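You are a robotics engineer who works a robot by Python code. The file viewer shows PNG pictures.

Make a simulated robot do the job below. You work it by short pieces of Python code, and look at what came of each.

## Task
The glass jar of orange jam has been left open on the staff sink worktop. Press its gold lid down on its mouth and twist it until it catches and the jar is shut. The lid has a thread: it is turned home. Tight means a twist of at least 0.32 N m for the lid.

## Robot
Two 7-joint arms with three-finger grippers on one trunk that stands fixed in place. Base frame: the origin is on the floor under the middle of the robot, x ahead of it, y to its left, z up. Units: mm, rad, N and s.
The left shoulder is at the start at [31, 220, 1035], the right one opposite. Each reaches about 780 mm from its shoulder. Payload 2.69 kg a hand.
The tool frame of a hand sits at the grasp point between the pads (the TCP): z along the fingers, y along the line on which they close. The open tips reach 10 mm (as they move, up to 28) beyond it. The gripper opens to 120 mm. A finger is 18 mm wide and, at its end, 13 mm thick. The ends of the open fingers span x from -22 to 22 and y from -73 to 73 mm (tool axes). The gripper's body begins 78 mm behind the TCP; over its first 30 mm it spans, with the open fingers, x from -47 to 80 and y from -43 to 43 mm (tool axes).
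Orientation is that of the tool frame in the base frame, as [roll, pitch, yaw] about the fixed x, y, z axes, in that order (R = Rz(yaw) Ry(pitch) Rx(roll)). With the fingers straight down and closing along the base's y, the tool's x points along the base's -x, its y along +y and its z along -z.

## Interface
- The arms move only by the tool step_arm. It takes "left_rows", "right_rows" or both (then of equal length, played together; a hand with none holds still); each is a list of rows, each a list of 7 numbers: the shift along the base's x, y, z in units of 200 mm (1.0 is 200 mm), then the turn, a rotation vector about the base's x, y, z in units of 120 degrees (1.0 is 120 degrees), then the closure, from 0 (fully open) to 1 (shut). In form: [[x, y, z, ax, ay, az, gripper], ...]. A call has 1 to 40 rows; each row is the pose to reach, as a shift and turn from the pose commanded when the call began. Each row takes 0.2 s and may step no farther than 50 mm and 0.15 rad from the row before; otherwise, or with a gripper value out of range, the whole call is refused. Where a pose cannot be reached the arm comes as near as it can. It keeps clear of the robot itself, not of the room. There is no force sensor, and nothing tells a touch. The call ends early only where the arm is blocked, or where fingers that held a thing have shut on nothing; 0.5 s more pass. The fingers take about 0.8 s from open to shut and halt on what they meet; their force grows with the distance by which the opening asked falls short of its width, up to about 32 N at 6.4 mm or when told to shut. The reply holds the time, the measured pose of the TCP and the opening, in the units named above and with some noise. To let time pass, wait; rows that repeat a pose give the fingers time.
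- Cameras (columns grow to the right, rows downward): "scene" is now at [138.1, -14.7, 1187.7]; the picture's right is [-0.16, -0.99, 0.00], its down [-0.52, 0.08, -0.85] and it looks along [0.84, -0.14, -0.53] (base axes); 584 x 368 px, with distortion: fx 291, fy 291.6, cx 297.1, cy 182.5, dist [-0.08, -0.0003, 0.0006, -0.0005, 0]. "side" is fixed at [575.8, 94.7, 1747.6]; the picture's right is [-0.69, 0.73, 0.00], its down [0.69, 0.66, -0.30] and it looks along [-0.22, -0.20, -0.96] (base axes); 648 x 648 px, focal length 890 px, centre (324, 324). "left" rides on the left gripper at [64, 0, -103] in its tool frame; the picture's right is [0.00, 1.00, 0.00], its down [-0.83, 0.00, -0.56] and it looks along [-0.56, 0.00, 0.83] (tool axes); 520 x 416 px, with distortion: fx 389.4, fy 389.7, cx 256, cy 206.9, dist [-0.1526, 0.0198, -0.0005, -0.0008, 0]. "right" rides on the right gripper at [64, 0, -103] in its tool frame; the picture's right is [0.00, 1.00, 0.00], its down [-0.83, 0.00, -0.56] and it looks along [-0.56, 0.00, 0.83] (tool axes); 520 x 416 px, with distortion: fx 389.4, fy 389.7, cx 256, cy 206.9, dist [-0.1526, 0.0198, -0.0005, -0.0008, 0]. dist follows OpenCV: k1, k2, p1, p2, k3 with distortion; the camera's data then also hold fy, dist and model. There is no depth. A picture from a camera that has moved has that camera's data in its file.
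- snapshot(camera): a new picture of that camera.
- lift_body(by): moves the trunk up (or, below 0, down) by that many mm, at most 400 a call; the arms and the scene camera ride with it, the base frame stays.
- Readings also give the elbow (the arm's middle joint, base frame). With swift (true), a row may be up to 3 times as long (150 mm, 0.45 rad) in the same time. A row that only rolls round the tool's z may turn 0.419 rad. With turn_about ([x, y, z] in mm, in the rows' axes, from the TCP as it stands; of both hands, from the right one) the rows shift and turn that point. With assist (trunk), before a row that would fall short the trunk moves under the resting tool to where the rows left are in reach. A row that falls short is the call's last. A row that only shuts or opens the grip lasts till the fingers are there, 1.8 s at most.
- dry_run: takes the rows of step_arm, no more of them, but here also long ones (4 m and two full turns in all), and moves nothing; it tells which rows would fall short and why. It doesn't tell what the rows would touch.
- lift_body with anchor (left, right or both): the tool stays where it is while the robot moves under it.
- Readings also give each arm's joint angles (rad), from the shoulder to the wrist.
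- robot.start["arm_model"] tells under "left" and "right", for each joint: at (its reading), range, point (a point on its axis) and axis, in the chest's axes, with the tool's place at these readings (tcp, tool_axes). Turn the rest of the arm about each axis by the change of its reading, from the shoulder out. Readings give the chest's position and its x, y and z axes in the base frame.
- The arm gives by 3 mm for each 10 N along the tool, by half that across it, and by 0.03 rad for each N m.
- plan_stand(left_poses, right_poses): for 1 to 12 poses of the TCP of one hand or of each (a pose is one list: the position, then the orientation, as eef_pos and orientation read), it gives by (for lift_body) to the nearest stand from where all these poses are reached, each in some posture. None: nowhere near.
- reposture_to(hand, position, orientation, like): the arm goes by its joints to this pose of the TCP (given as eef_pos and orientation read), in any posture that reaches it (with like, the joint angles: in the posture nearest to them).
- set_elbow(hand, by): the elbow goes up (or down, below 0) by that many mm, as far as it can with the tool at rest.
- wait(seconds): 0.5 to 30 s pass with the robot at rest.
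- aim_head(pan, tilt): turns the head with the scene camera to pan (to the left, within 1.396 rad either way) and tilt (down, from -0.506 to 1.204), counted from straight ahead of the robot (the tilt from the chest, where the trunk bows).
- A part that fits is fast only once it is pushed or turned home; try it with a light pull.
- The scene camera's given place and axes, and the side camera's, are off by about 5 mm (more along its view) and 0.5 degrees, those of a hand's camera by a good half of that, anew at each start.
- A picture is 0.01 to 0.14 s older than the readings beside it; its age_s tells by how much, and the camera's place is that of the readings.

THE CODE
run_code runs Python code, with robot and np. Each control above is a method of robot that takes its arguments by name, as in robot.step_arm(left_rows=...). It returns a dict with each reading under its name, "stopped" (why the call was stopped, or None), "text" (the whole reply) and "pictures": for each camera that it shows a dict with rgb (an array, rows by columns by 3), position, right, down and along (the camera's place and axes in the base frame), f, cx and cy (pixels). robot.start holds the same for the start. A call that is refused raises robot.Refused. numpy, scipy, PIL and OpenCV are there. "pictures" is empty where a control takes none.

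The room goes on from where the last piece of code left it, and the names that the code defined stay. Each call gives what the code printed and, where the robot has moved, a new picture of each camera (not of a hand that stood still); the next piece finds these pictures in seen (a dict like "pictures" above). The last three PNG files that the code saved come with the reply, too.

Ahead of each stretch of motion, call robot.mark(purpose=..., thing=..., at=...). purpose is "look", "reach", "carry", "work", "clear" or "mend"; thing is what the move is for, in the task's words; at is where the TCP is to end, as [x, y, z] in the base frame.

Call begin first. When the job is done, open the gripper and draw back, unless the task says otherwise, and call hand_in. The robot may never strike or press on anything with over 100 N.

Request:
begin()

```text
The code runs in /workdir/runs/start0.
time_s: 0.0
left_eef_pos: [330.4, 95.0, 1124.6]
left_orientation: [-3.141, 0.002, -3.141]
left_opening: 119.9
left_joint angles: [2.96, 0.382, 1.161, 1.503, -0.609, -1.74, 0.99]
left_elbow: [174.7, 306.6, 1277.7]
right_eef_pos: [318.1, -127.8, 1177.8]
right_orientation: [3.141, -0.001, 3.141]
right_opening: 120.0
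right_joint angles: [2.96, 0.424, 1.276, 1.351, -0.646, -1.962, 0.967]
right_elbow: [168.6, -315.8, 1276.7]
trunk travel left (down, up): [-398.0, 39.0]
chest position: [10.4, 0.6, 1041.2]
chest axes: [[0.9528, 0.0, -0.3035], [0.0, 1.0, 0.0], [0.3035, 0.0, 0.9528]]
head pan, tilt: [-0.161, 0.553]
at 0 s; pictures: scene, right, left, side
```

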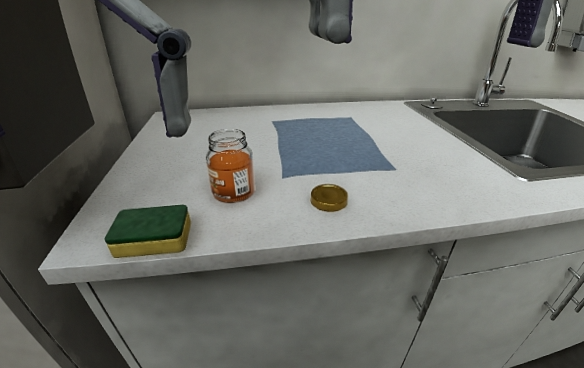

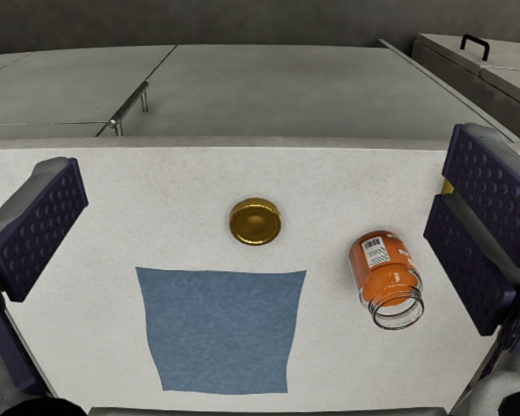

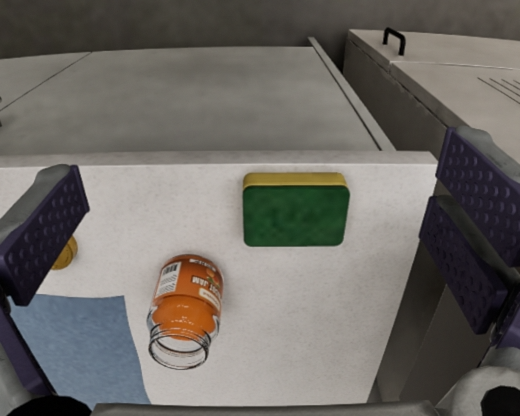

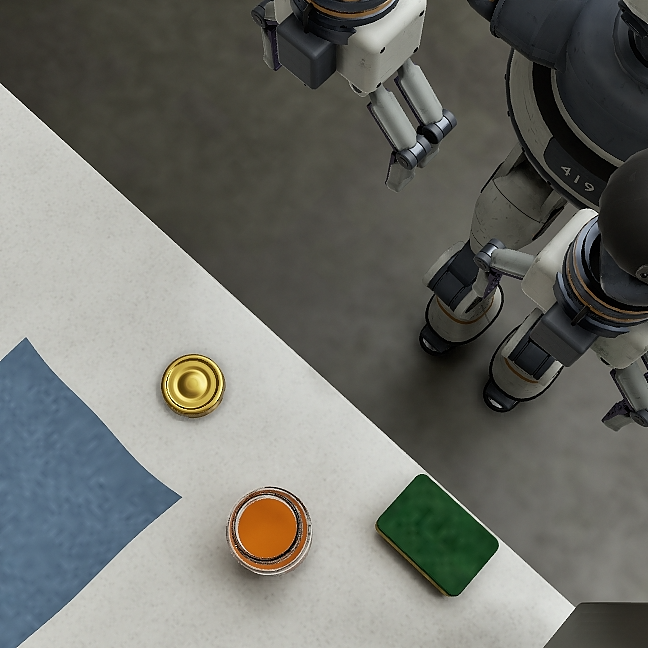

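```python
import json, cv2
from PIL import Image
S=robot.start
print({k:(v if k!='pictures' else None) for k,v in S.items()})
for c,p in S['pictures'].items():
    print(c,{k:v for k,v in p.items() if k!='rgb'})
def crop(p,box,s,name):
    im=Image.fromarray(p['rgb']).crop(box)
    im=im.resize((im.width*s,im.height*s),Image.BICUBIC); im.save(name)
P=S['pictures']
crop(P['scene'],(190,110,370,230),6,'a.png')
crop(P['side'],(140,330,340,600),4,'b.png')
crop(P['right'],(210,180,440,350),5,'c.png')
```

```text
{'stopped': None, 'text': 'time_s: 0.0\nleft_eef_pos: [330.4, 95.0, 1124.6]\nleft_orientation: [-3.141, 0.002, -3.141]\nleft_opening: 119.9\nleft_joint angles: [2.96, 0.382, 1.161, 1.503, -0.609, -1.74, 0.99]\nleft_elbow: [174.7, 306.6, 1277.7]\nright_eef_pos: [318.1, -127.8, 1177.8]\nright_orientation: [3.141, -0.001, 3.141]\nright_opening: 120.0\nright_joint angles: [2.96, 0.424, 1.276, 1.351, -0.646, -1.962, 0.967]\nright_elbow: [168.6, -315.8, 1276.7]\ntrunk travel left (down, up): [-398.0, 39.0]\nchest position: [10.4, 0.6, 1041.2]\nchest axes: [[0.9528, 0.0, -0.3035], [0.0, 1.0, 0.0], [0.3035, 0.0, 0.9528]]\nhead pan, tilt: [-0.161, 0.553]', 'time_s': 0.0, 'left_eef_pos': [330.4, 95.0, 1124.6], 'left_orientation': [-3.141, 0.002, -3.141], 'left_opening': 119.9, 'left_joint angles': [2.96, 0.382, 1.161, 1.503, -0.609, -1.74, 0.99], 'left_elbow': [174.7, 306.6, 1277.7], 'right_eef_pos': [318.1, -127.8, 1177.8], 'right_orientation': [3.141, -0.001, 3.141], 'right_opening': 120.0, 'right_joint angles': [2.96, 0.424, 1.276, 1.351, -0.646, -1.962, 0.967], 'right_elbow': [168.6, -315.8, 1276.7], 'trunk travel left (down, up)': [-398.0, 39.0], 'chest position': [10.4, 0.6, 1041.2], 'chest axes': [[0.9528, 0.0, -0.3035], [0.0, 1.0, 0.0], [0.3035, 0.0, 0.9528]], 'head pan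, tilt': [-0.161, 0.553], 'pictures': None, 'arm_model': {'left': {'at': [2.96008, 0.38258, 1.16012, 1.50255, -0.6086, -1.73974, 0.98908], 'range': [[-1.15192, 2.96706], [-0.40143, 2.56563], [-2.56563, 2.56563], [0.03491, 2.51327], [-2.86234, 2.86234], [-2.00713, 2.00713], [-3.00197, 3.00197]], 'point': [[20.0, 154.2, 0.0], [20.0, 220.2, 0.0], [34.6, 252.8, 79.7], [81.7, 304.9, 273.2], [125.5, 246.2, 326.5], [210.5, 95.8, 386.1], [227.2, 95.8, 333.7]], 'axis': [[0.0, -1.0, 0.0], [-0.9836, 0.0, 0.1806], [-0.1675, -0.3734, -0.9124], [0.8748, 0.3704, -0.3122], [-0.4649, 0.8231, -0.3262], [-0.7956, -0.55, -0.2541], [-0.3048, 0.0009, 0.9524]], 'slides': [False, False, False, False, False, False, False], 'tcp': [277.6, 95.6, 176.2], 'tool_axes': [[-0.9524, -0.0006, -0.3048], [-0.0003, 1.0, -0.0011], [0.3048, -0.0009, -0.9524]]}, 'right': {'at': [2.96008, 0.42481, 1.27514, 1.35088, -0.64542, -1.96175, 0.96621], 'range': [[-1.15192, 2.96706], [-0.40143, 2.56563], [-2.56563, 2.56563], [0.03491, 2.51327], [-2.86234, 2.86234], [-2.00713, 2.00713], [-3.00197, 3.00197]], 'point': [[20.0, -154.2, 0.0], [20.0, -220.2, 0.0], [34.4, -256.2, 78.3], [78.0, -315.6, 270.4], [113.5, -266.9, 338.1], [183.9, -127.8, 433.6], [200.6, -127.8, 381.2]], 'axis': [[0.0, -1.0, 0.0], [0.9836, 0.0, -0.1806], [0.1645, -0.4121, 0.8962], [-0.9192, 0.2655, 0.2908], [0.385, 0.7607, 0.5226], [0.784, -0.5684, 0.2497], [0.3035, 0.0001, -0.9528]], 'slides': [False, False, False, False, False, False, False], 'tcp': [250.8, -127.8, 223.6], 'tool_axes': [[-0.9528, -0.0001, -0.3035], [-0.0001, 1.0, 0.0], [0.3035, 0.0001, -0.9528]]}}}
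scene {'position': array([ 138.1,  -14.7, 1187.7]), 'right': array([-0.1591, -0.9873,  0.    ]), 'down': array([-0.5192,  0.0837, -0.8506]), 'along': array([ 0.8397, -0.1353, -0.5259]), 'f': 291.0, 'cx': 297.1, 'cy': 182.5, 'fy': 291.6, 'dist': array([-0.08  , -0.0003,  0.0006, -0.0005,  0.    ]), 'model': 'radial', 'age_s': 0.073}
right {'position': array([ 255.9, -129.3, 1279.7]), 'right': array([-0.0053,  1.    , -0.    ]), 'down': array([0.8309, 0.0044, 0.5564]), 'along': array([ 0.5564,  0.0029, -0.8309]), 'f': 389.4, 'cx': 256.0, 'cy': 206.9, 'fy': 389.7, 'dist': array([-0.1526,  0.0198, -0.0005, -0.0008,  0.    ]), 'model': 'radial', 'age_s': 0.077}
left {'position': array([ 266.3,   97. , 1228.4]), 'right': array([ 1.5e-03,  1.0e+00, -3.0e-04]), 'down': array([ 0.831 , -0.0011,  0.5563]), 'along': array([ 0.5563, -0.0011, -0.831 ]), 'f': 389.4, 'cx': 256.0, 'cy': 206.9, 'fy': 389.7, 'dist': array([-0.1526,  0.0198, -0.0005, -0.0008,  0.    ]), 'model': 'radial', 'age_s': 0.101}
side {'position': array([ 575.8,   94.7, 1747.6]), 'right': array([-0.6868,  0.7268,  0.    ]), 'down': array([ 0.6942,  0.656 , -0.2963]), 'along': array([-0.2153, -0.2035, -0.9551]), 'f': 890.2, 'cx': 324.0, 'cy': 324.0, 'age_s': 0.084}
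at 0 s; pictures: a.png, b.png, c.png
```

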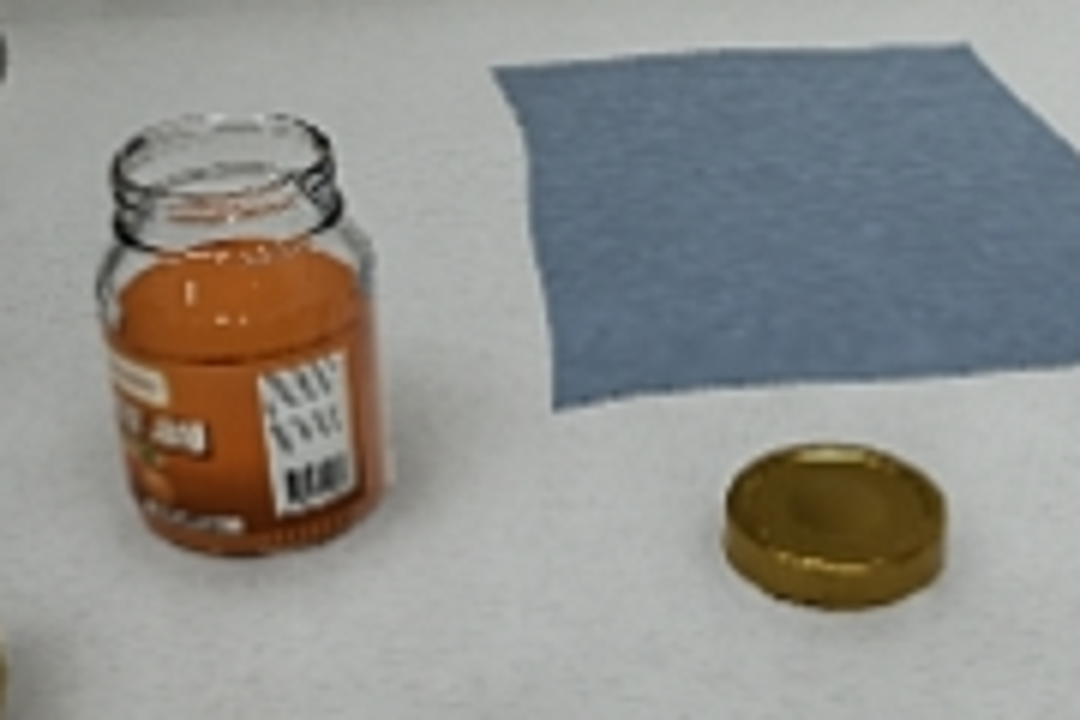

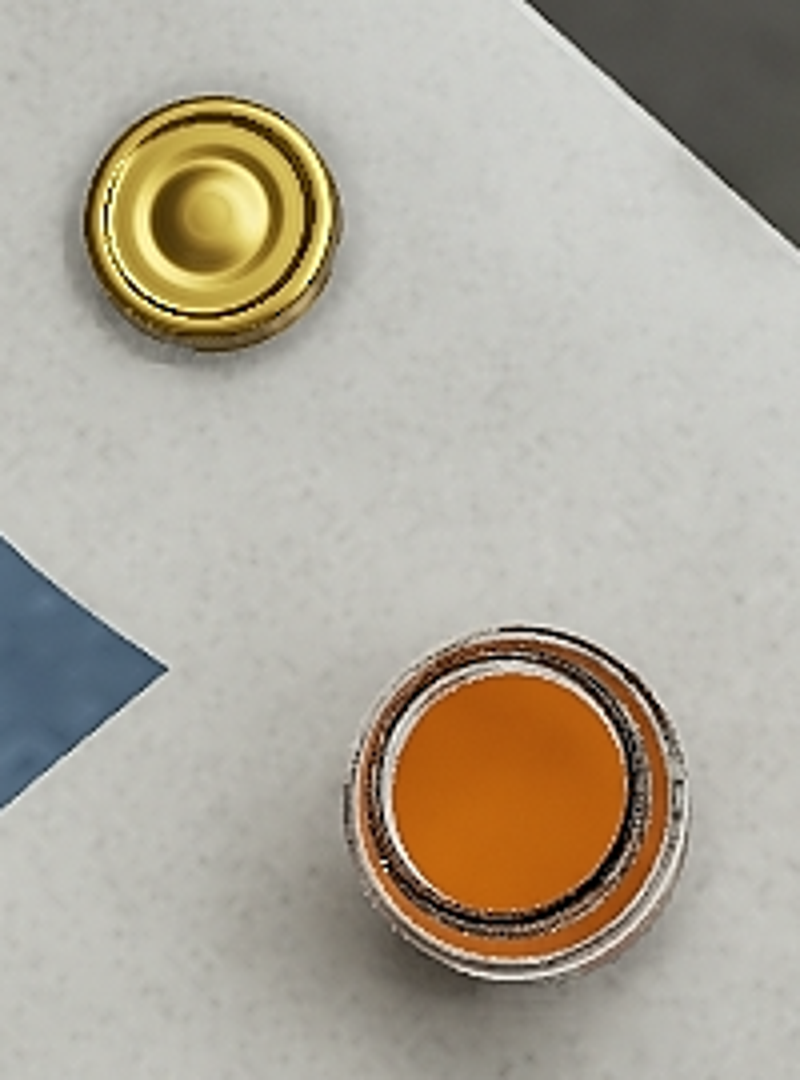

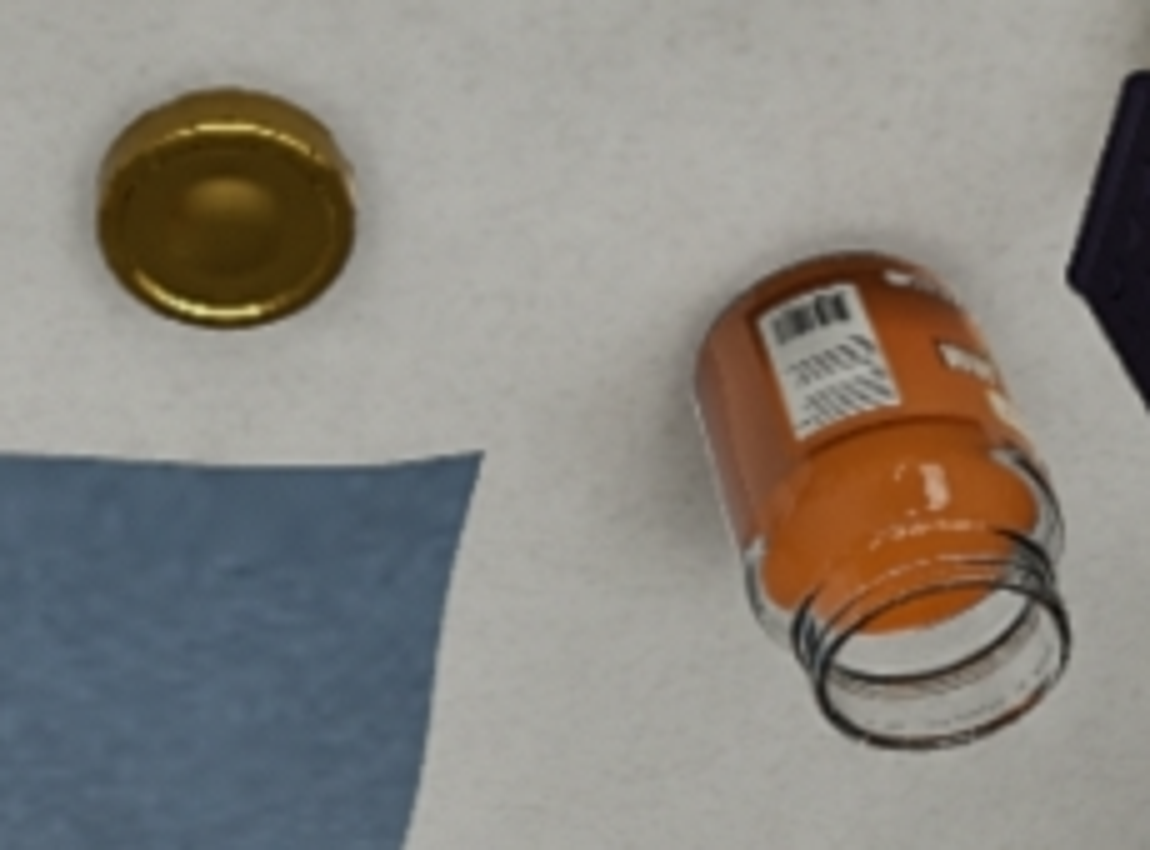

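```python
from scipy.spatial.transform import Rotation as Rot
from scipy.optimize import least_squares
def K(p): return np.array([[p['f'],0,p['cx']],[0,p.get('fy',p['f']),p['cy']],[0,0,1.]])
def D(p): return np.array(p.get('dist',np.zeros(5)),float)
def Rc(p): return np.array([p['right'],p['down'],p['along']],float)
def ray(p,uv):
    n=cv2.undistortPointsIter(np.array([[uv]],float),K(p),D(p),None,None,(3,50,1e-9))[0,0]
    d=Rc(p).T@np.array([n[0],n[1],1.]); return np.array(p['position'],float),d/np.linalg.norm(d)
def proj(p,X):
    X=np.atleast_2d(X).astype(float); Y=(X-p['position'])@Rc(p).T
    return cv2.projectPoints(Y,np.zeros(3),np.zeros(3),K(p),D(p))[0][:,0]
def tri(obs):
    A=np.zeros((3,3));b=np.zeros(3);rs=[ray(p,uv) for p,uv in obs]
    for o,d in rs:
        M=np.eye(3)-np.outer(d,d);A+=M;b+=M@o
    X=np.linalg.solve(A,b)
    return X.round(1),[round(float(np.linalg.norm(np.cross(X-o,d))),1) for o,d in rs]
def onz(p,uv,z):
    o,d=ray(p,uv); return o+d*(z-o[2])/d[2]
def c2(box,s,x,y): return (box[0]+(x+.5)/s-.5,box[1]+(y+.5)/s-.5)
A=lambda x,y:(P['scene'],c2((190,110),6,x,y))
B=lambda x,y:(P['side'],c2((140,330),4,x,y))
C=lambda x,y:(P['right'],c2((210,180),5,x,y))
print('cloth corner',tri([A(553,410),B(169,669),C(484,452),(P['left'],(124,295.5))]))
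print('lid top',tri([A(836,503),B(210,215),C(227,222)]))
print('jar mouth',tri([A(224,157),B(503,787),C(942,663),(P['left'],(178.5,350))]))
crop(P['left'],(130,235,250,385),6,'a.png')
```

```text
cloth corner (array([600.9, -61.6, 912. ]), [1.7, 2.4, 1.5, 3.2])
lid top (array([ 518.7, -129.7,  923.2]), [1.0, 1.7, 0.9])
jar mouth (array([ 567.5,   23.7, 1013.3]), [2.4, 2.4, 2.1, 2.0])
at 0 s; pictures: a.png
```

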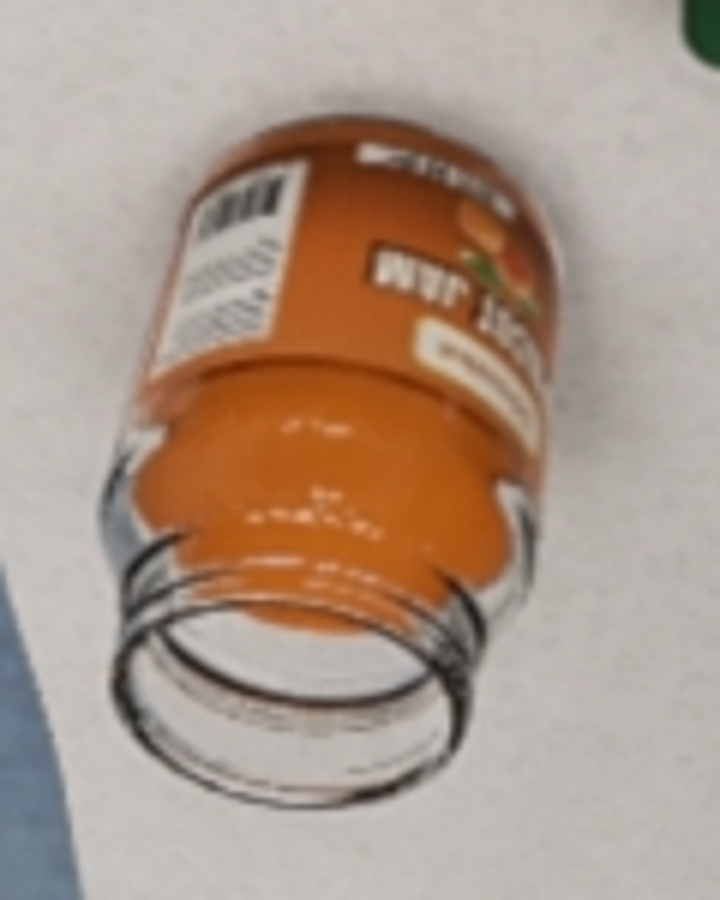

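```python
dn=[np.pi,0,np.pi]
for nm,pp in [('lid',[519,-130,935]),('jar',[567,24,1025]),('jarhi',[567,24,1050]),('jar-30',[535,0,1040]),('jar-60',[500,0,1045]),('near',[480,-20,1050])]:
    try: print(nm,robot.plan_stand(right_poses=[pp+dn])['text'])
    except Exception as e: print(nm,e)
r=robot.dry_run(right_rows=[[(567-318.1)/200,(24+127.8)/200,(1030-1177.8)/200,0,0,0,0]]);print(r['text'])
crop(P['side'],(230,0,480,210),4,'a.png')
crop(P['side'],(440,200,648,450),4,'b.png')
crop(P['scene'],(80,0,380,150),4,'c.png')
```

```text
lid by: 0.0
jar by: None
jarhi by: None
jar-30 by: None
jar-60 by: None
near by: None
right hand would fall short: row 1 (row 1: joint 6 at its end (1 is at the shoulder); short by 103.0 mm and 0.0 rad; no clear posture reaches the last pose from here; it does with the tool turned by [0.367, -0.367, 0.0] rad about the base axes; with assist the robot looks for a place from which the rows are in reach)
at 0 s; pictures: scene, side, a.png, b.png, c.png
```

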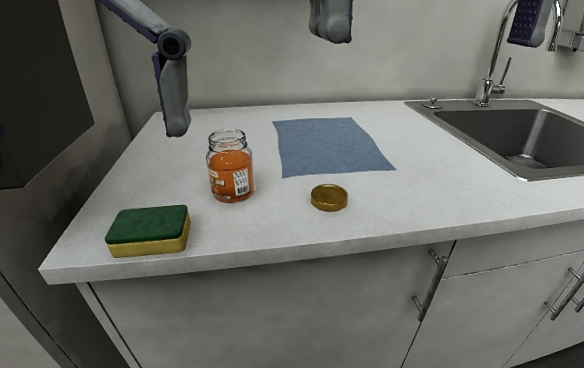

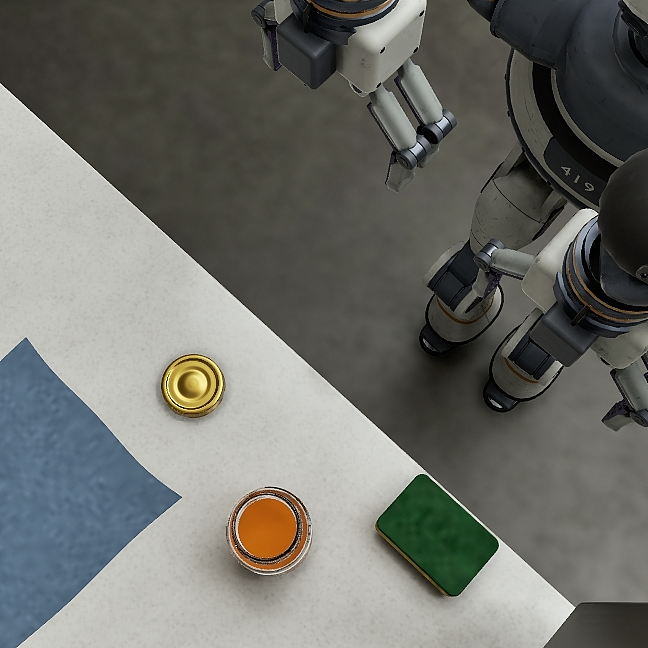

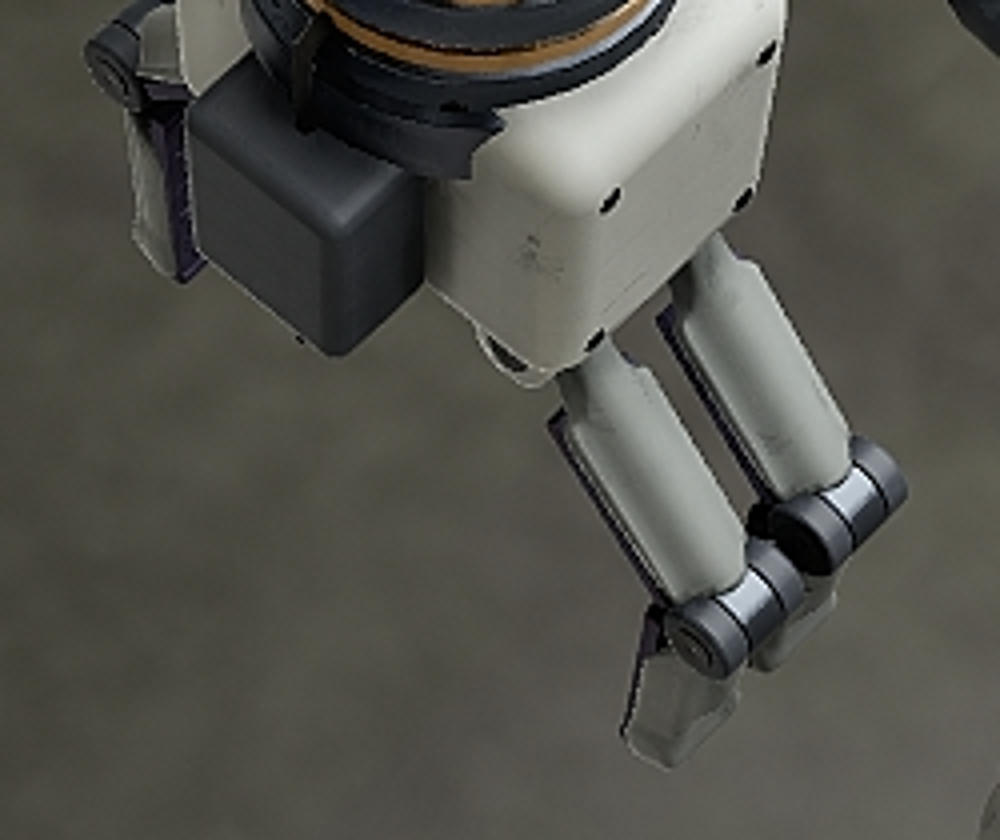

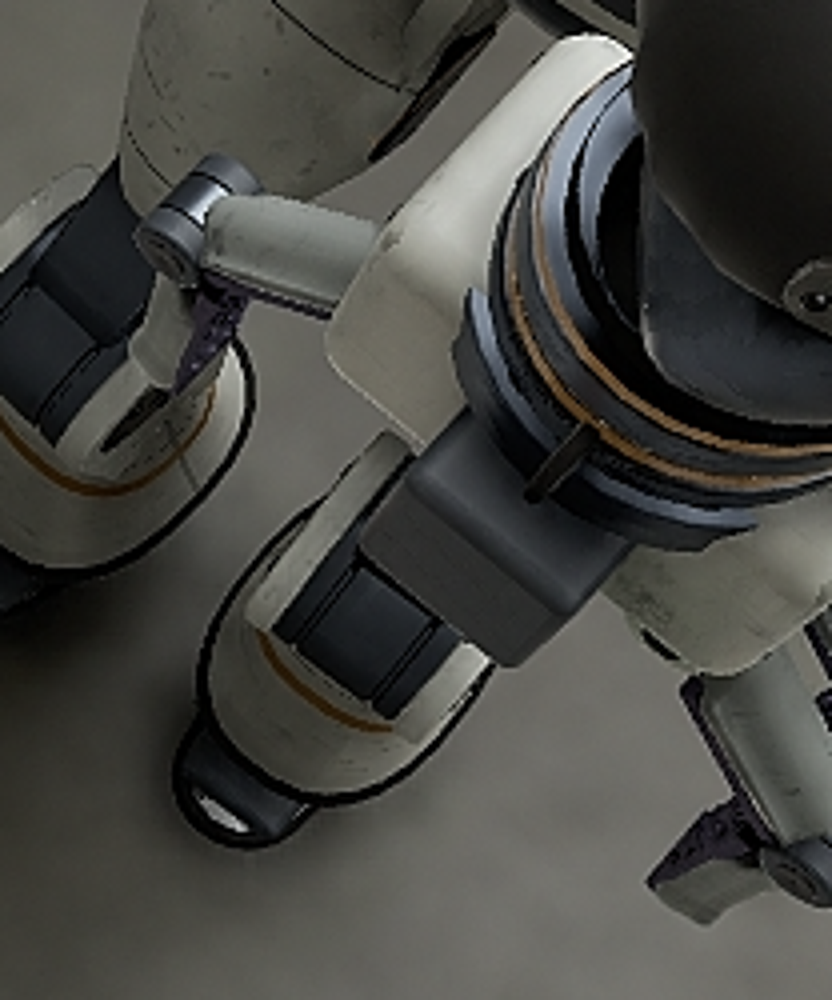

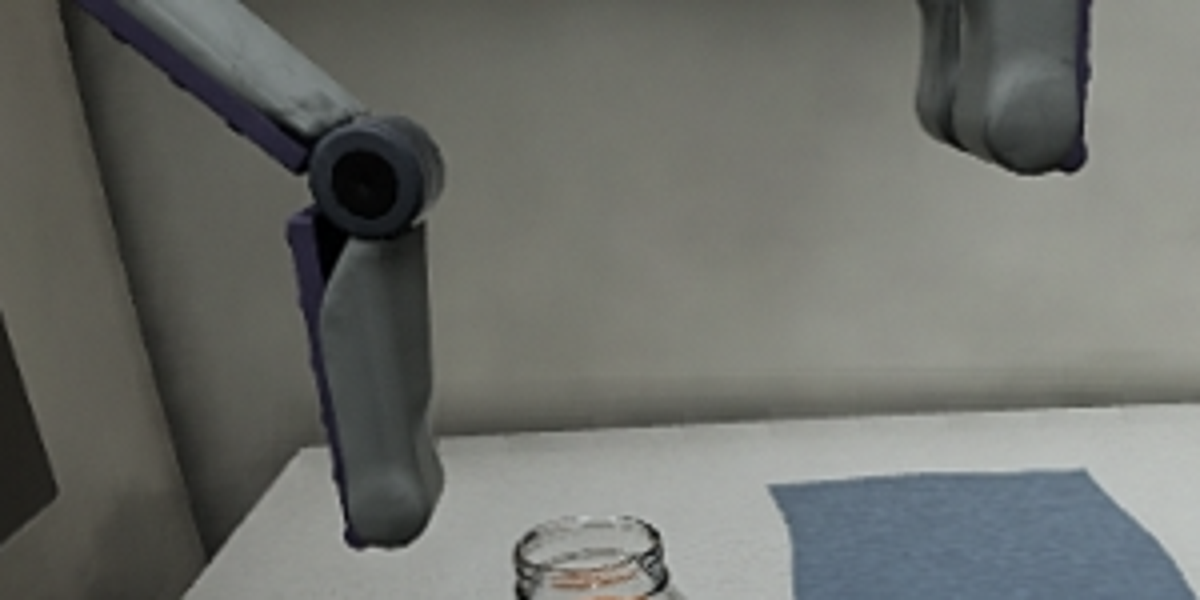

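```python
for nm,c,uv in [('edge','left',(200,165.5)),('edge','right',(250,147)),('edge','side',(300,356)),('edge','scene',(300,247)),('corner','left',(437,165)),('corner','scene',(39,269))]:
    print(nm,c,onz(P[c],uv,910).round(0))
print('sponge',tri([(P['side'],(421,473)),(P['left'],(243,185)),(P['scene'],(182,238))]),tri([(P['side'],(455,597)),(P['left'],(343,246)),(P['scene'],(120,209))]))
def drz(x,y,z):
    r=robot.dry_run(right_rows=[[(x-318.1)/200,(y+127.8)/200,(z-1177.8)/200,0,0,0,0]]);return r['text']
for y in (-20,-60,-100,-130):
    for x in (470,490,510):
        print(x,y,drz(x,y,1048)[:150])
```

```text
edge left [433.  45. 910.]
edge right [ 429. -135.  910.]
edge side [427. -78. 910.]
edge scene [419. -64. 910.]
corner left [432. 269. 910.]
corner scene [425. 279. 910.]
sponge (array([435.7,  85.2, 935.5]), [2.3, 3.1, 3.5]) (array([495.8, 178.1, 947.5]), [3.5, 2.3, 4.5])
470 -20 every row is in reach
490 -20 every row is in reach
510 -20 right hand would fall short: row 1 (row 1: the arm is stretched; short by 10.0 mm and 0.0 rad; no clear posture reaches the last pose from here; it do
470 -60 every row is in reach
490 -60 every row is in reach
510 -60 every row is in reach
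470 -100 every row is in reach
490 -100 every row is in reach
510 -100 every row is in reach
470 -130 every row is in reach
490 -130 every row is in reach
510 -130 every row is in reach
at 0 s; pictures: scene, side
```

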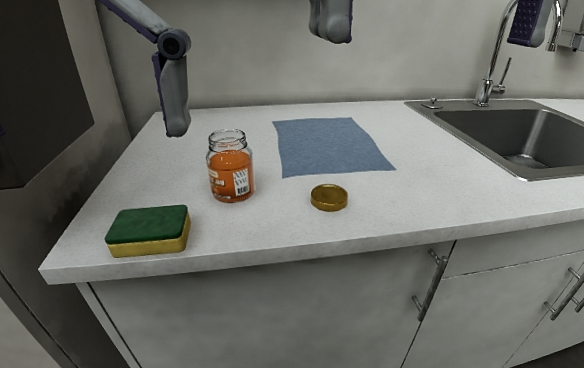

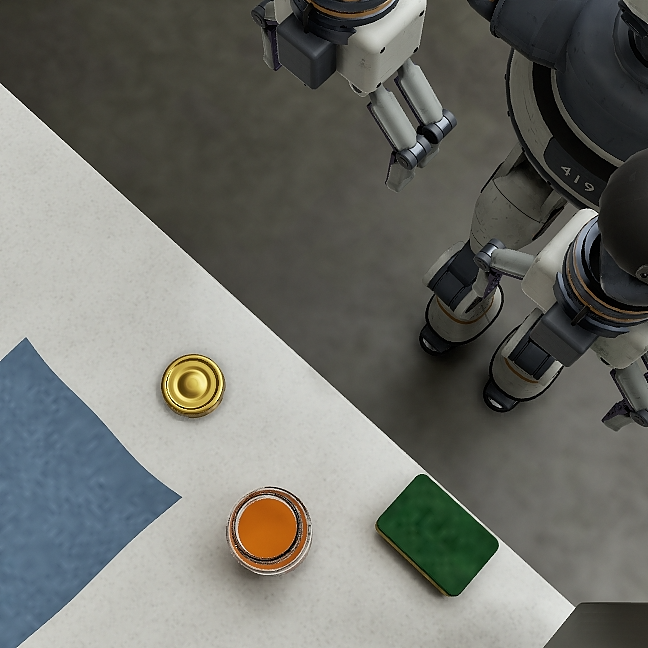

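```python
from scipy.spatial.transform import Slerp
def circ(c,r,n=180):
    t=np.linspace(0,2*np.pi,n,endpoint=False);return np.c_[c[0]+r*np.cos(t),c[1]+r*np.sin(t),np.full(n,c[2])]
def over(p,box,s,curves,name):
    im=np.array(Image.fromarray(p['rgb']).crop(box).resize(((box[2]-box[0])*s,(box[3]-box[1])*s),Image.BICUBIC))
    cols=[(255,0,0),(0,255,0),(0,120,255),(255,0,255),(0,255,255),(255,255,0)]
    for i,X in enumerate(curves):
        for u,v in proj(p,X):
            if abs(u)<5000 and abs(v)<5000: cv2.circle(im,(int(round((u-box[0]+.5)*s-.5)),int(round((v-box[1]+.5)*s-.5))),1,cols[i%6],-1)
    Image.fromarray(im).save(name)
J=[567.5,23.7]
cs=[circ(J+[1013.5],27.5,60),circ(J+[914],36,60),circ(J+[980],36,60),circ([518.7,-129.7,923],29.5,60),circ([518.7,-129.7,910],29.5,60)]
over(P['scene'],(190,110,370,230),6,cs,'a.png');over(P['left'],(130,235,250,385),6,cs,'b.png');over(P['right'],(210,180,440,350),5,cs,'c.png')
def side_R(psi,th):
    psi,th=np.radians([psi,th]); z=np.array([np.cos(psi)*np.cos(th),np.sin(psi)*np.cos(th),-np.sin(th)])
    x=np.array([np.cos(psi)*np.sin(th),np.sin(psi)*np.sin(th),np.cos(th)]);return Rot.from_matrix(np.c_[x,np.cross(z,x),z])
def down_R(ccw): return Rot.from_euler('z',ccw,degrees=True)*Rot.from_euler('xyz',dn)
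AM=S['arm_model']
def fk(h,q,st=S):
    m=AM[h];T=np.eye(4);pts=[]
    for i in range(7):
        a=np.array(m['axis'][i]);a/=np.linalg.norm(a);p=np.array(m['point'][i]);pts.append(T[:3,:3]@p+T[:3,3])
        R=Rot.from_rotvec(a*(q[i]-m['at'][i])).as_matrix();G=np.eye(4);G[:3,:3]=R;G[:3,3]=p-R@p;T=T@G
    Cx=np.array(st['chest axes']).T;c=np.array(st['chest position'])
    return c+Cx@(T[:3,:3]@np.array(m['tcp'])+T[:3,3]),Rot.from_matrix(Cx@T[:3,:3]@np.array(m['tool_axes']).T),c+np.array(pts)@Cx.T
def ik(h,p,R,q0,st=S,w=0.5):
    lo,hi=np.array(AM[h]['range']).T;q0=np.clip(q0,lo+1e-4,hi-1e-4)
    def f(q):
        a,b,_=fk(h,q,st);return np.r_[a-p,200*(b*R.inv()).as_rotvec(),w*(q-q0)]
    s=least_squares(f,q0,bounds=(lo,hi));return s.x,np.linalg.norm(s.fun[:6])
print(fk('left',S['left_joint angles'])[0],fk('right',S['right_joint angles'])[0])
for sg in (1,-1):
    q=np.array(S['left_joint angles'])
    for t in np.linspace(0,1,11)[1:]:
        p=np.array(S['left_eef_pos'])*(1-t)+t*np.array([480,24,975])
        R=Rot.from_euler('y',-80*t,degrees=True)*down_R(sg*180*t)
        q,e=ik('left',p,R,q);print(sg,round(t,1),q.round(2),round(e,1),fk('left',q)[2][3].round(0),fk('left',q)[2][5].round(0))
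q=np.array(S['right_joint angles'])
for p in ([420,-130,1100],[519,-130,1000],[519,-130,936],[500,-110,1045],[485,-65,1030]):
    q,e=ik('right',np.array(p),down_R(0),q);print(p,q.round(2),round(e,1),fk('right',q)[2][3].round(0))
```

```text
[ 328.19069734   95.99803447 1124.79432185] [ 317.13675859 -126.95352073 1178.15265228]
1 0.1 [ 2.97  0.4   1.17  1.61 -0.72 -1.6   1.35] 0.0 [ 169.  310. 1277.] [ 315.   88. 1328.]
1 0.2 [ 2.97  0.42  1.18  1.72 -0.85 -1.48  1.75] 0.0 [ 168.  315. 1275.] [ 300.   81. 1307.]
1 0.3 [ 2.97  0.42  1.18  1.84 -1.   -1.36  2.18] 0.0 [ 167.  317. 1275.] [ 286.   74. 1281.]
1 0.4 [ 2.97  0.41  1.16  1.95 -1.17 -1.24  2.63] 0.0 [ 168.  314. 1275.] [ 273.   67. 1252.]
1 0.5 [ 2.97  0.39  1.11  2.   -1.3  -1.14  3.  ] 12.3 [ 170.  308. 1276.] [ 275.   63. 1228.]
1 0.6 [ 2.97  0.36  0.98  1.88 -1.19 -1.    3.  ] 64.1 [ 174.  301. 1277.] [ 317.   76. 1230.]
1 0.7 [ 2.97  0.28  0.78  1.77 -0.97 -0.74  3.  ] 108.0 [ 180.  282. 1278.] [ 363.   94. 1214.]
1 0.8 [2.97 0.08 0.87 2.24 1.06 1.06 1.68] 0.0 [ 181.  223. 1285.] [ 252.   38. 1102.]
1 0.9 [2.8  0.04 0.87 2.24 0.84 1.28 2.12] 0.0 [ 221.  211. 1256.] [ 255.   31. 1058.]
1 1.0 [2.62 0.   0.85 2.2  0.64 1.5  2.48] 0.0 [ 257.  200. 1218.] [ 263.   24. 1013.]
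-1 0.1 [ 2.93  0.41  1.22  1.61 -0.76 -1.63  0.76] 0.0 [ 176.  313. 1271.] [ 315.   88. 1328.]
-1 0.2 [ 2.9   0.44  1.27  1.72 -0.91 -1.53  0.54] 0.0 [ 180.  320. 1266.] [ 300.   81. 1307.]
-1 0.3 [ 2.88  0.45  1.29  1.84 -1.07 -1.44  0.34] 0.0 [ 184.  323. 1261.] [ 286.   74. 1281.]
-1 0.4 [ 2.86  0.45  1.29  1.95 -1.25 -1.35  0.16] 0.0 [ 189.  323. 1258.] [ 274.   67. 1252.]
-1 0.5 [ 2.84  0.43  1.25  2.06 -1.45 -1.28 -0.  ] 0.0 [ 195.  318. 1256.] [ 264.   59. 1219.]
-1 0.6 [ 2.83  0.39  1.2   2.14 -1.66 -1.23 -0.13] 0.0 [ 201.  306. 1256.] [ 256.   52. 1182.]
-1 0.7 [ 2.82  0.31  1.11  2.21 -1.89 -1.22 -0.24] 0.0 [ 208.  286. 1258.] [ 252.   45. 1143.]
-1 0.8 [ 2.8   0.2   1.    2.24 -2.12 -1.24 -0.33] 0.0 [ 216.  256. 1258.] [ 252.   38. 1102.]
-1 0.9 [ 2.78  0.05  0.88  2.24 -2.31 -1.3  -0.41] 0.0 [ 224.  215. 1253.] [ 255.   31. 1058.]
-1 1.0 [ 2.75 -0.12  0.75  2.2  -2.44 -1.38 -0.51] 0.0 [ 230.  166. 1241.] [ 263.   24. 1013.]
[420, -130, 1100] [ 2.73  0.36  1.18  1.22 -0.82 -1.81  0.79] 0.0 [ 224. -298. 1239.]
[519, -130, 1000] [ 2.43  0.21  1.1   0.88 -0.95 -1.67  0.57] 0.0 [ 283. -255. 1176.]
[519, -130, 936] [ 2.36  0.27  1.06  1.06 -0.99 -1.51  0.65] 0.0 [ 290. -274. 1157.]
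[500, -110, 1045] [ 2.5   0.16  1.13  0.83 -0.91 -1.77  0.6 ] 0.0 [ 273. -239. 1196.]
[485, -65, 1030] [ 2.5   0.1   1.15  0.92 -0.88 -1.7   0.73] 0.0 [ 273. -224. 1197.]
at 0 s; pictures: a.png, b.png, c.png
```

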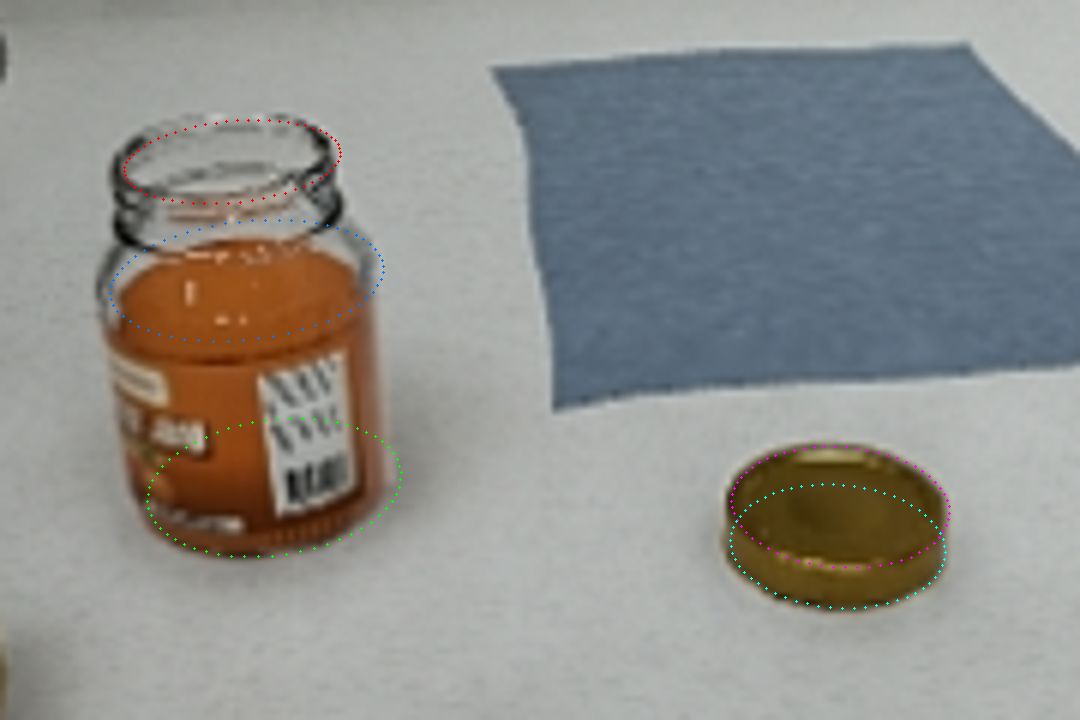

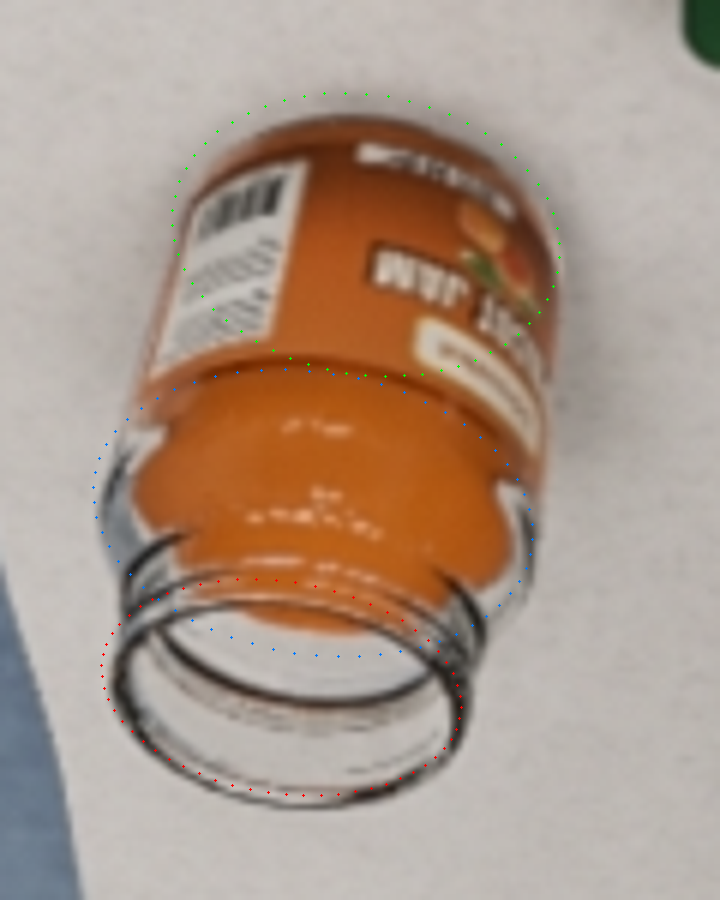

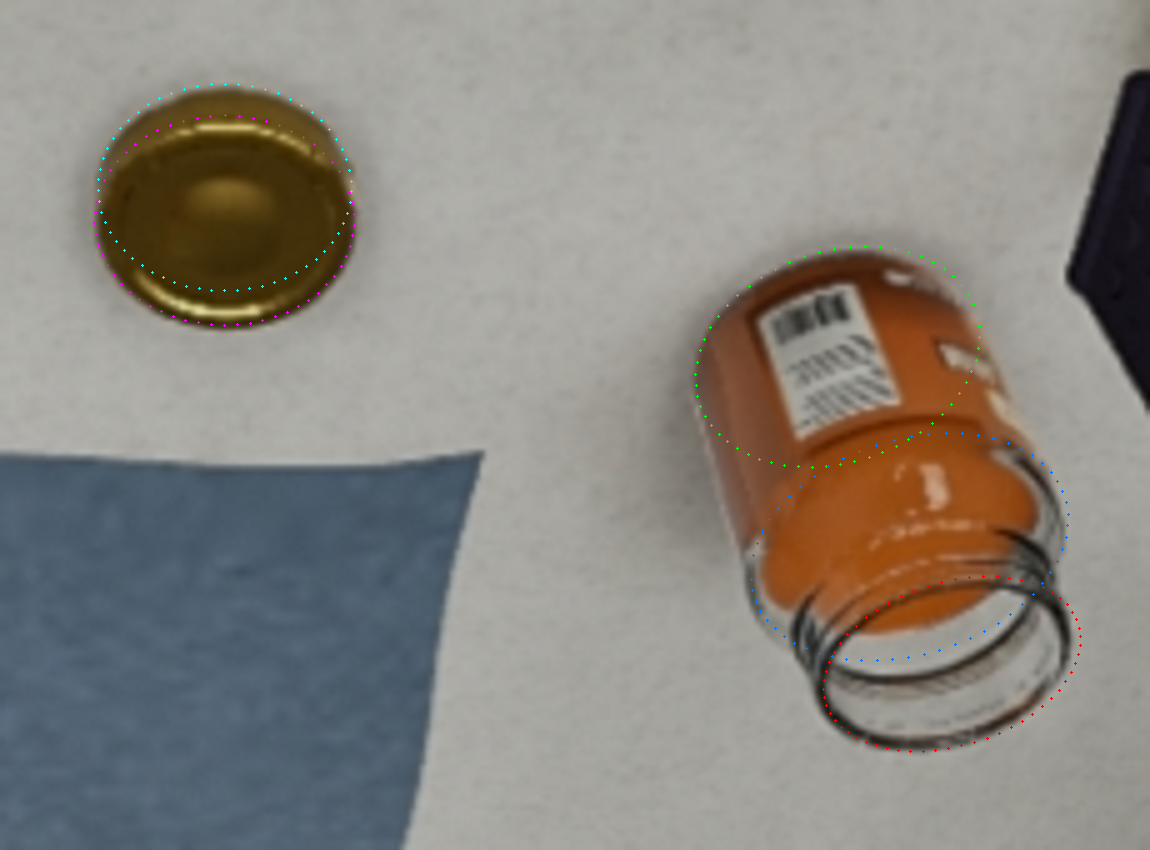

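```python
cmd={h:[np.array(S[h+'_eef_pos'],float),down_R(0),0.] for h in('left','right')}
def ease(n,a=0.2):
    t=(np.arange(n)+.5)/n;v=np.minimum(1,np.minimum(t,1-t)/a);v=np.sin(v*np.pi/2);return np.cumsum(v)/v.sum()
def rows(h,poses):
    p0,R0,_=cmd[h]
    return [[*map(float,(np.array(p)-p0)/200),*map(float,(R*R0.inv()).as_rotvec()/np.radians(120)),float(g)] for p,R,g in poses]
def steps(h,poses):
    L=[cmd[h]]+list(poses)
    return max(np.linalg.norm(np.array(b[0])-a[0]) for a,b in zip(L,L[1:])),max((b[1]*a[1].inv()).magnitude() for a,b in zip(L,L[1:]))
def meas(r,h): return np.array(r[h+'_eef_pos']),Rot.from_euler('xyz',r[h+'_orientation'])
def rep(r):
    print('t',r['time_s'],'stopped',r['stopped'],'chest',r.get('chest position'))
    for h in('left','right'):
        p,R=meas(r,h);print(' ',h,p,'dp',(p-cmd[h][0]).round(1),'dR',(R*cmd[h][1].inv()).as_rotvec().round(4),'open',r[h+'_opening'],'q',r[h+'_joint angles'],'elbow',r[h+'_elbow'])
def go(h,poses):
    global last
    r=robot.step_arm(**{h+'_rows':rows(h,poses)});p,R,g=poses[-1];cmd[h]=[np.array(p,float),R,g];last=r;rep(r)
    if r['stopped']: print(r['text'])
    return r
def dry(h,poses): print(np.round(steps(h,poses),3),robot.dry_run(**{h+'_rows':rows(h,poses)})['text'])
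def bez(pts,t):
    pts=[np.array(p,float) for p in pts]
    while len(pts)>1: pts=[a*(1-t)+b*t for a,b in zip(pts,pts[1:])]
    return pts[0]
L1=[]
for t in ease(29,0.15):
    p=bez([cmd['left'][0],[400,75,1085],[450,24,1005],[495,24,982]],t)
    R=Rot.from_euler('z',-15*np.sin(np.pi*t),degrees=True)*Rot.from_euler('y',-78*t,degrees=True)*down_R(-180*t+12*np.sin(np.pi*t))
    L1.append((p,R,0.1*t))
print((L1[-1][1]*side_R(0,12).inv()).magnitude())
dry('left',L1)
dry('left',L1+[([563,24,960],side_R(0,12),.1),([563,24,975],side_R(0,12),.1),([477,-30,975],side_R(-35,12),.1),([477,-30,960],side_R(-35,12),.1)])
```

```text
1.898225266451528e-16
[10.046  0.147] every row is in reach
[101.548   0.611] left hand would fall short: row 32, 33 (row 32: the arm would meet the robot's body; short by 75.0 mm and 4.346 rad; another posture of the arm reaches the last pose; with assist the robot looks for a place from which the rows are in reach)
at 0 s; pictures: scene, side
```

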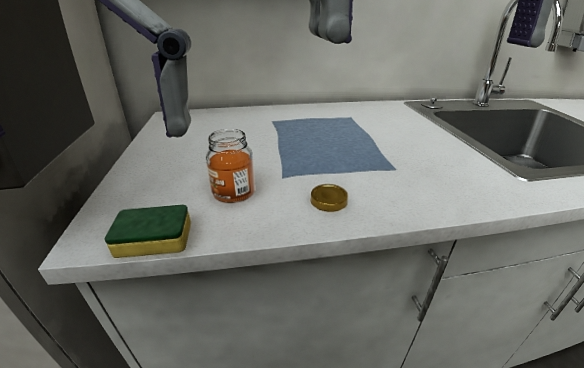

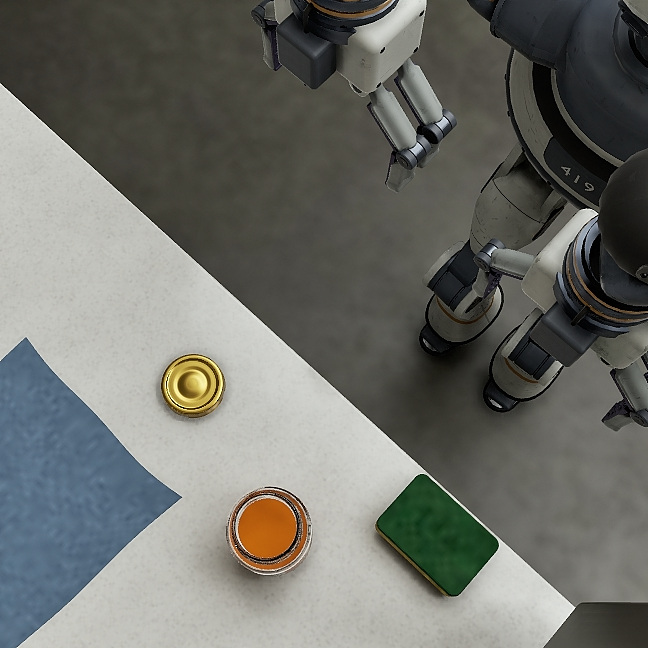

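```python
def rows(h,poses):
    p0,R0,_=cmd[h];out=[];prev=np.zeros(3)
    for p,R,g in poses:
        v=(R*R0.inv()).as_rotvec();a=np.linalg.norm(v)
        if a>1e-9:
            v=min([v*(1+2*np.pi*k/a) for k in(-2,-1,0,1)],key=lambda w:np.linalg.norm(w-prev))
        prev=v;out.append([*map(float,(np.array(p)-p0)/200),*map(float,v/np.radians(120)),float(g)])
    return out
dry('left',L1+[([563,24,960],side_R(0,12),.1),([563,24,975],side_R(0,12),.1),([477,-30,975],side_R(-35,12),.1),([477,-30,960],side_R(-35,12),.1)])
print(np.round(rows('left',L1)[-4:],3))
# elbow options at the work place
for q0 in ([2.75,-0.12,0.75,2.2,-2.44,-1.38,-0.51],[2.0,.5,1.4,2,-2.4,-1,-.5],[1.2,.4,1.2,2,-1.5,-1,-.5],[0.8,.2,1.0,2,-1.5,-1,-.5]):
    for p,R in (([495,24,982],side_R(0,12)),([477,-30,960],side_R(-35,12))):
        q,e=ik('left',np.array(p),R,np.array(q0));print(q.round(2),round(e,1),fk('left',q)[2][3].round(0))
```

```text
[101.548   0.611] left hand would fall short: row 32, 33 (row 32: joint 5 at its end (1 is at the shoulder); short by 49.0 mm and 0.349 rad; another posture of the arm reaches the last pose; with assist the robot looks for a place from which the rows are in reach)
[[ 0.784 -0.353 -0.691  0.853 -0.113 -1.148  0.094]
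 [ 0.805 -0.354 -0.703  0.903 -0.056 -1.159  0.097]
 [ 0.818 -0.355 -0.711  0.934 -0.015 -1.164  0.099]
 [ 0.823 -0.355 -0.713  0.944 -0.    -1.166  0.1  ]]
[ 2.76 -0.09  0.75  2.14 -2.42 -1.29 -0.57] 0.0 [ 229.  177. 1245.]
[ 1.06  0.34  2.36  2.21 -2.86 -1.16 -2.57] 5.8 [235. 299. 843.]
[ 2.43  0.19  1.04  2.14 -2.59 -1.57 -0.95] 0.0 [ 285.  251. 1174.]
[ 1.06  0.34  2.36  2.21 -2.86 -1.16 -2.57] 5.8 [235. 299. 842.]
[ 2.41  0.19  1.05  2.14 -2.6  -1.58 -0.96] 0.0 [ 287.  253. 1171.]
[ 1.05  0.34  2.36  2.21 -2.86 -1.16 -2.57] 5.8 [235. 299. 842.]
[ 2.38  0.21  1.08  2.14 -2.61 -1.59 -0.99] 0.0 [ 290.  257. 1164.]
[ 1.05  0.34  2.36  2.21 -2.86 -1.16 -2.57] 5.8 [235. 299. 842.]
at 0 s; pictures: scene, side
```

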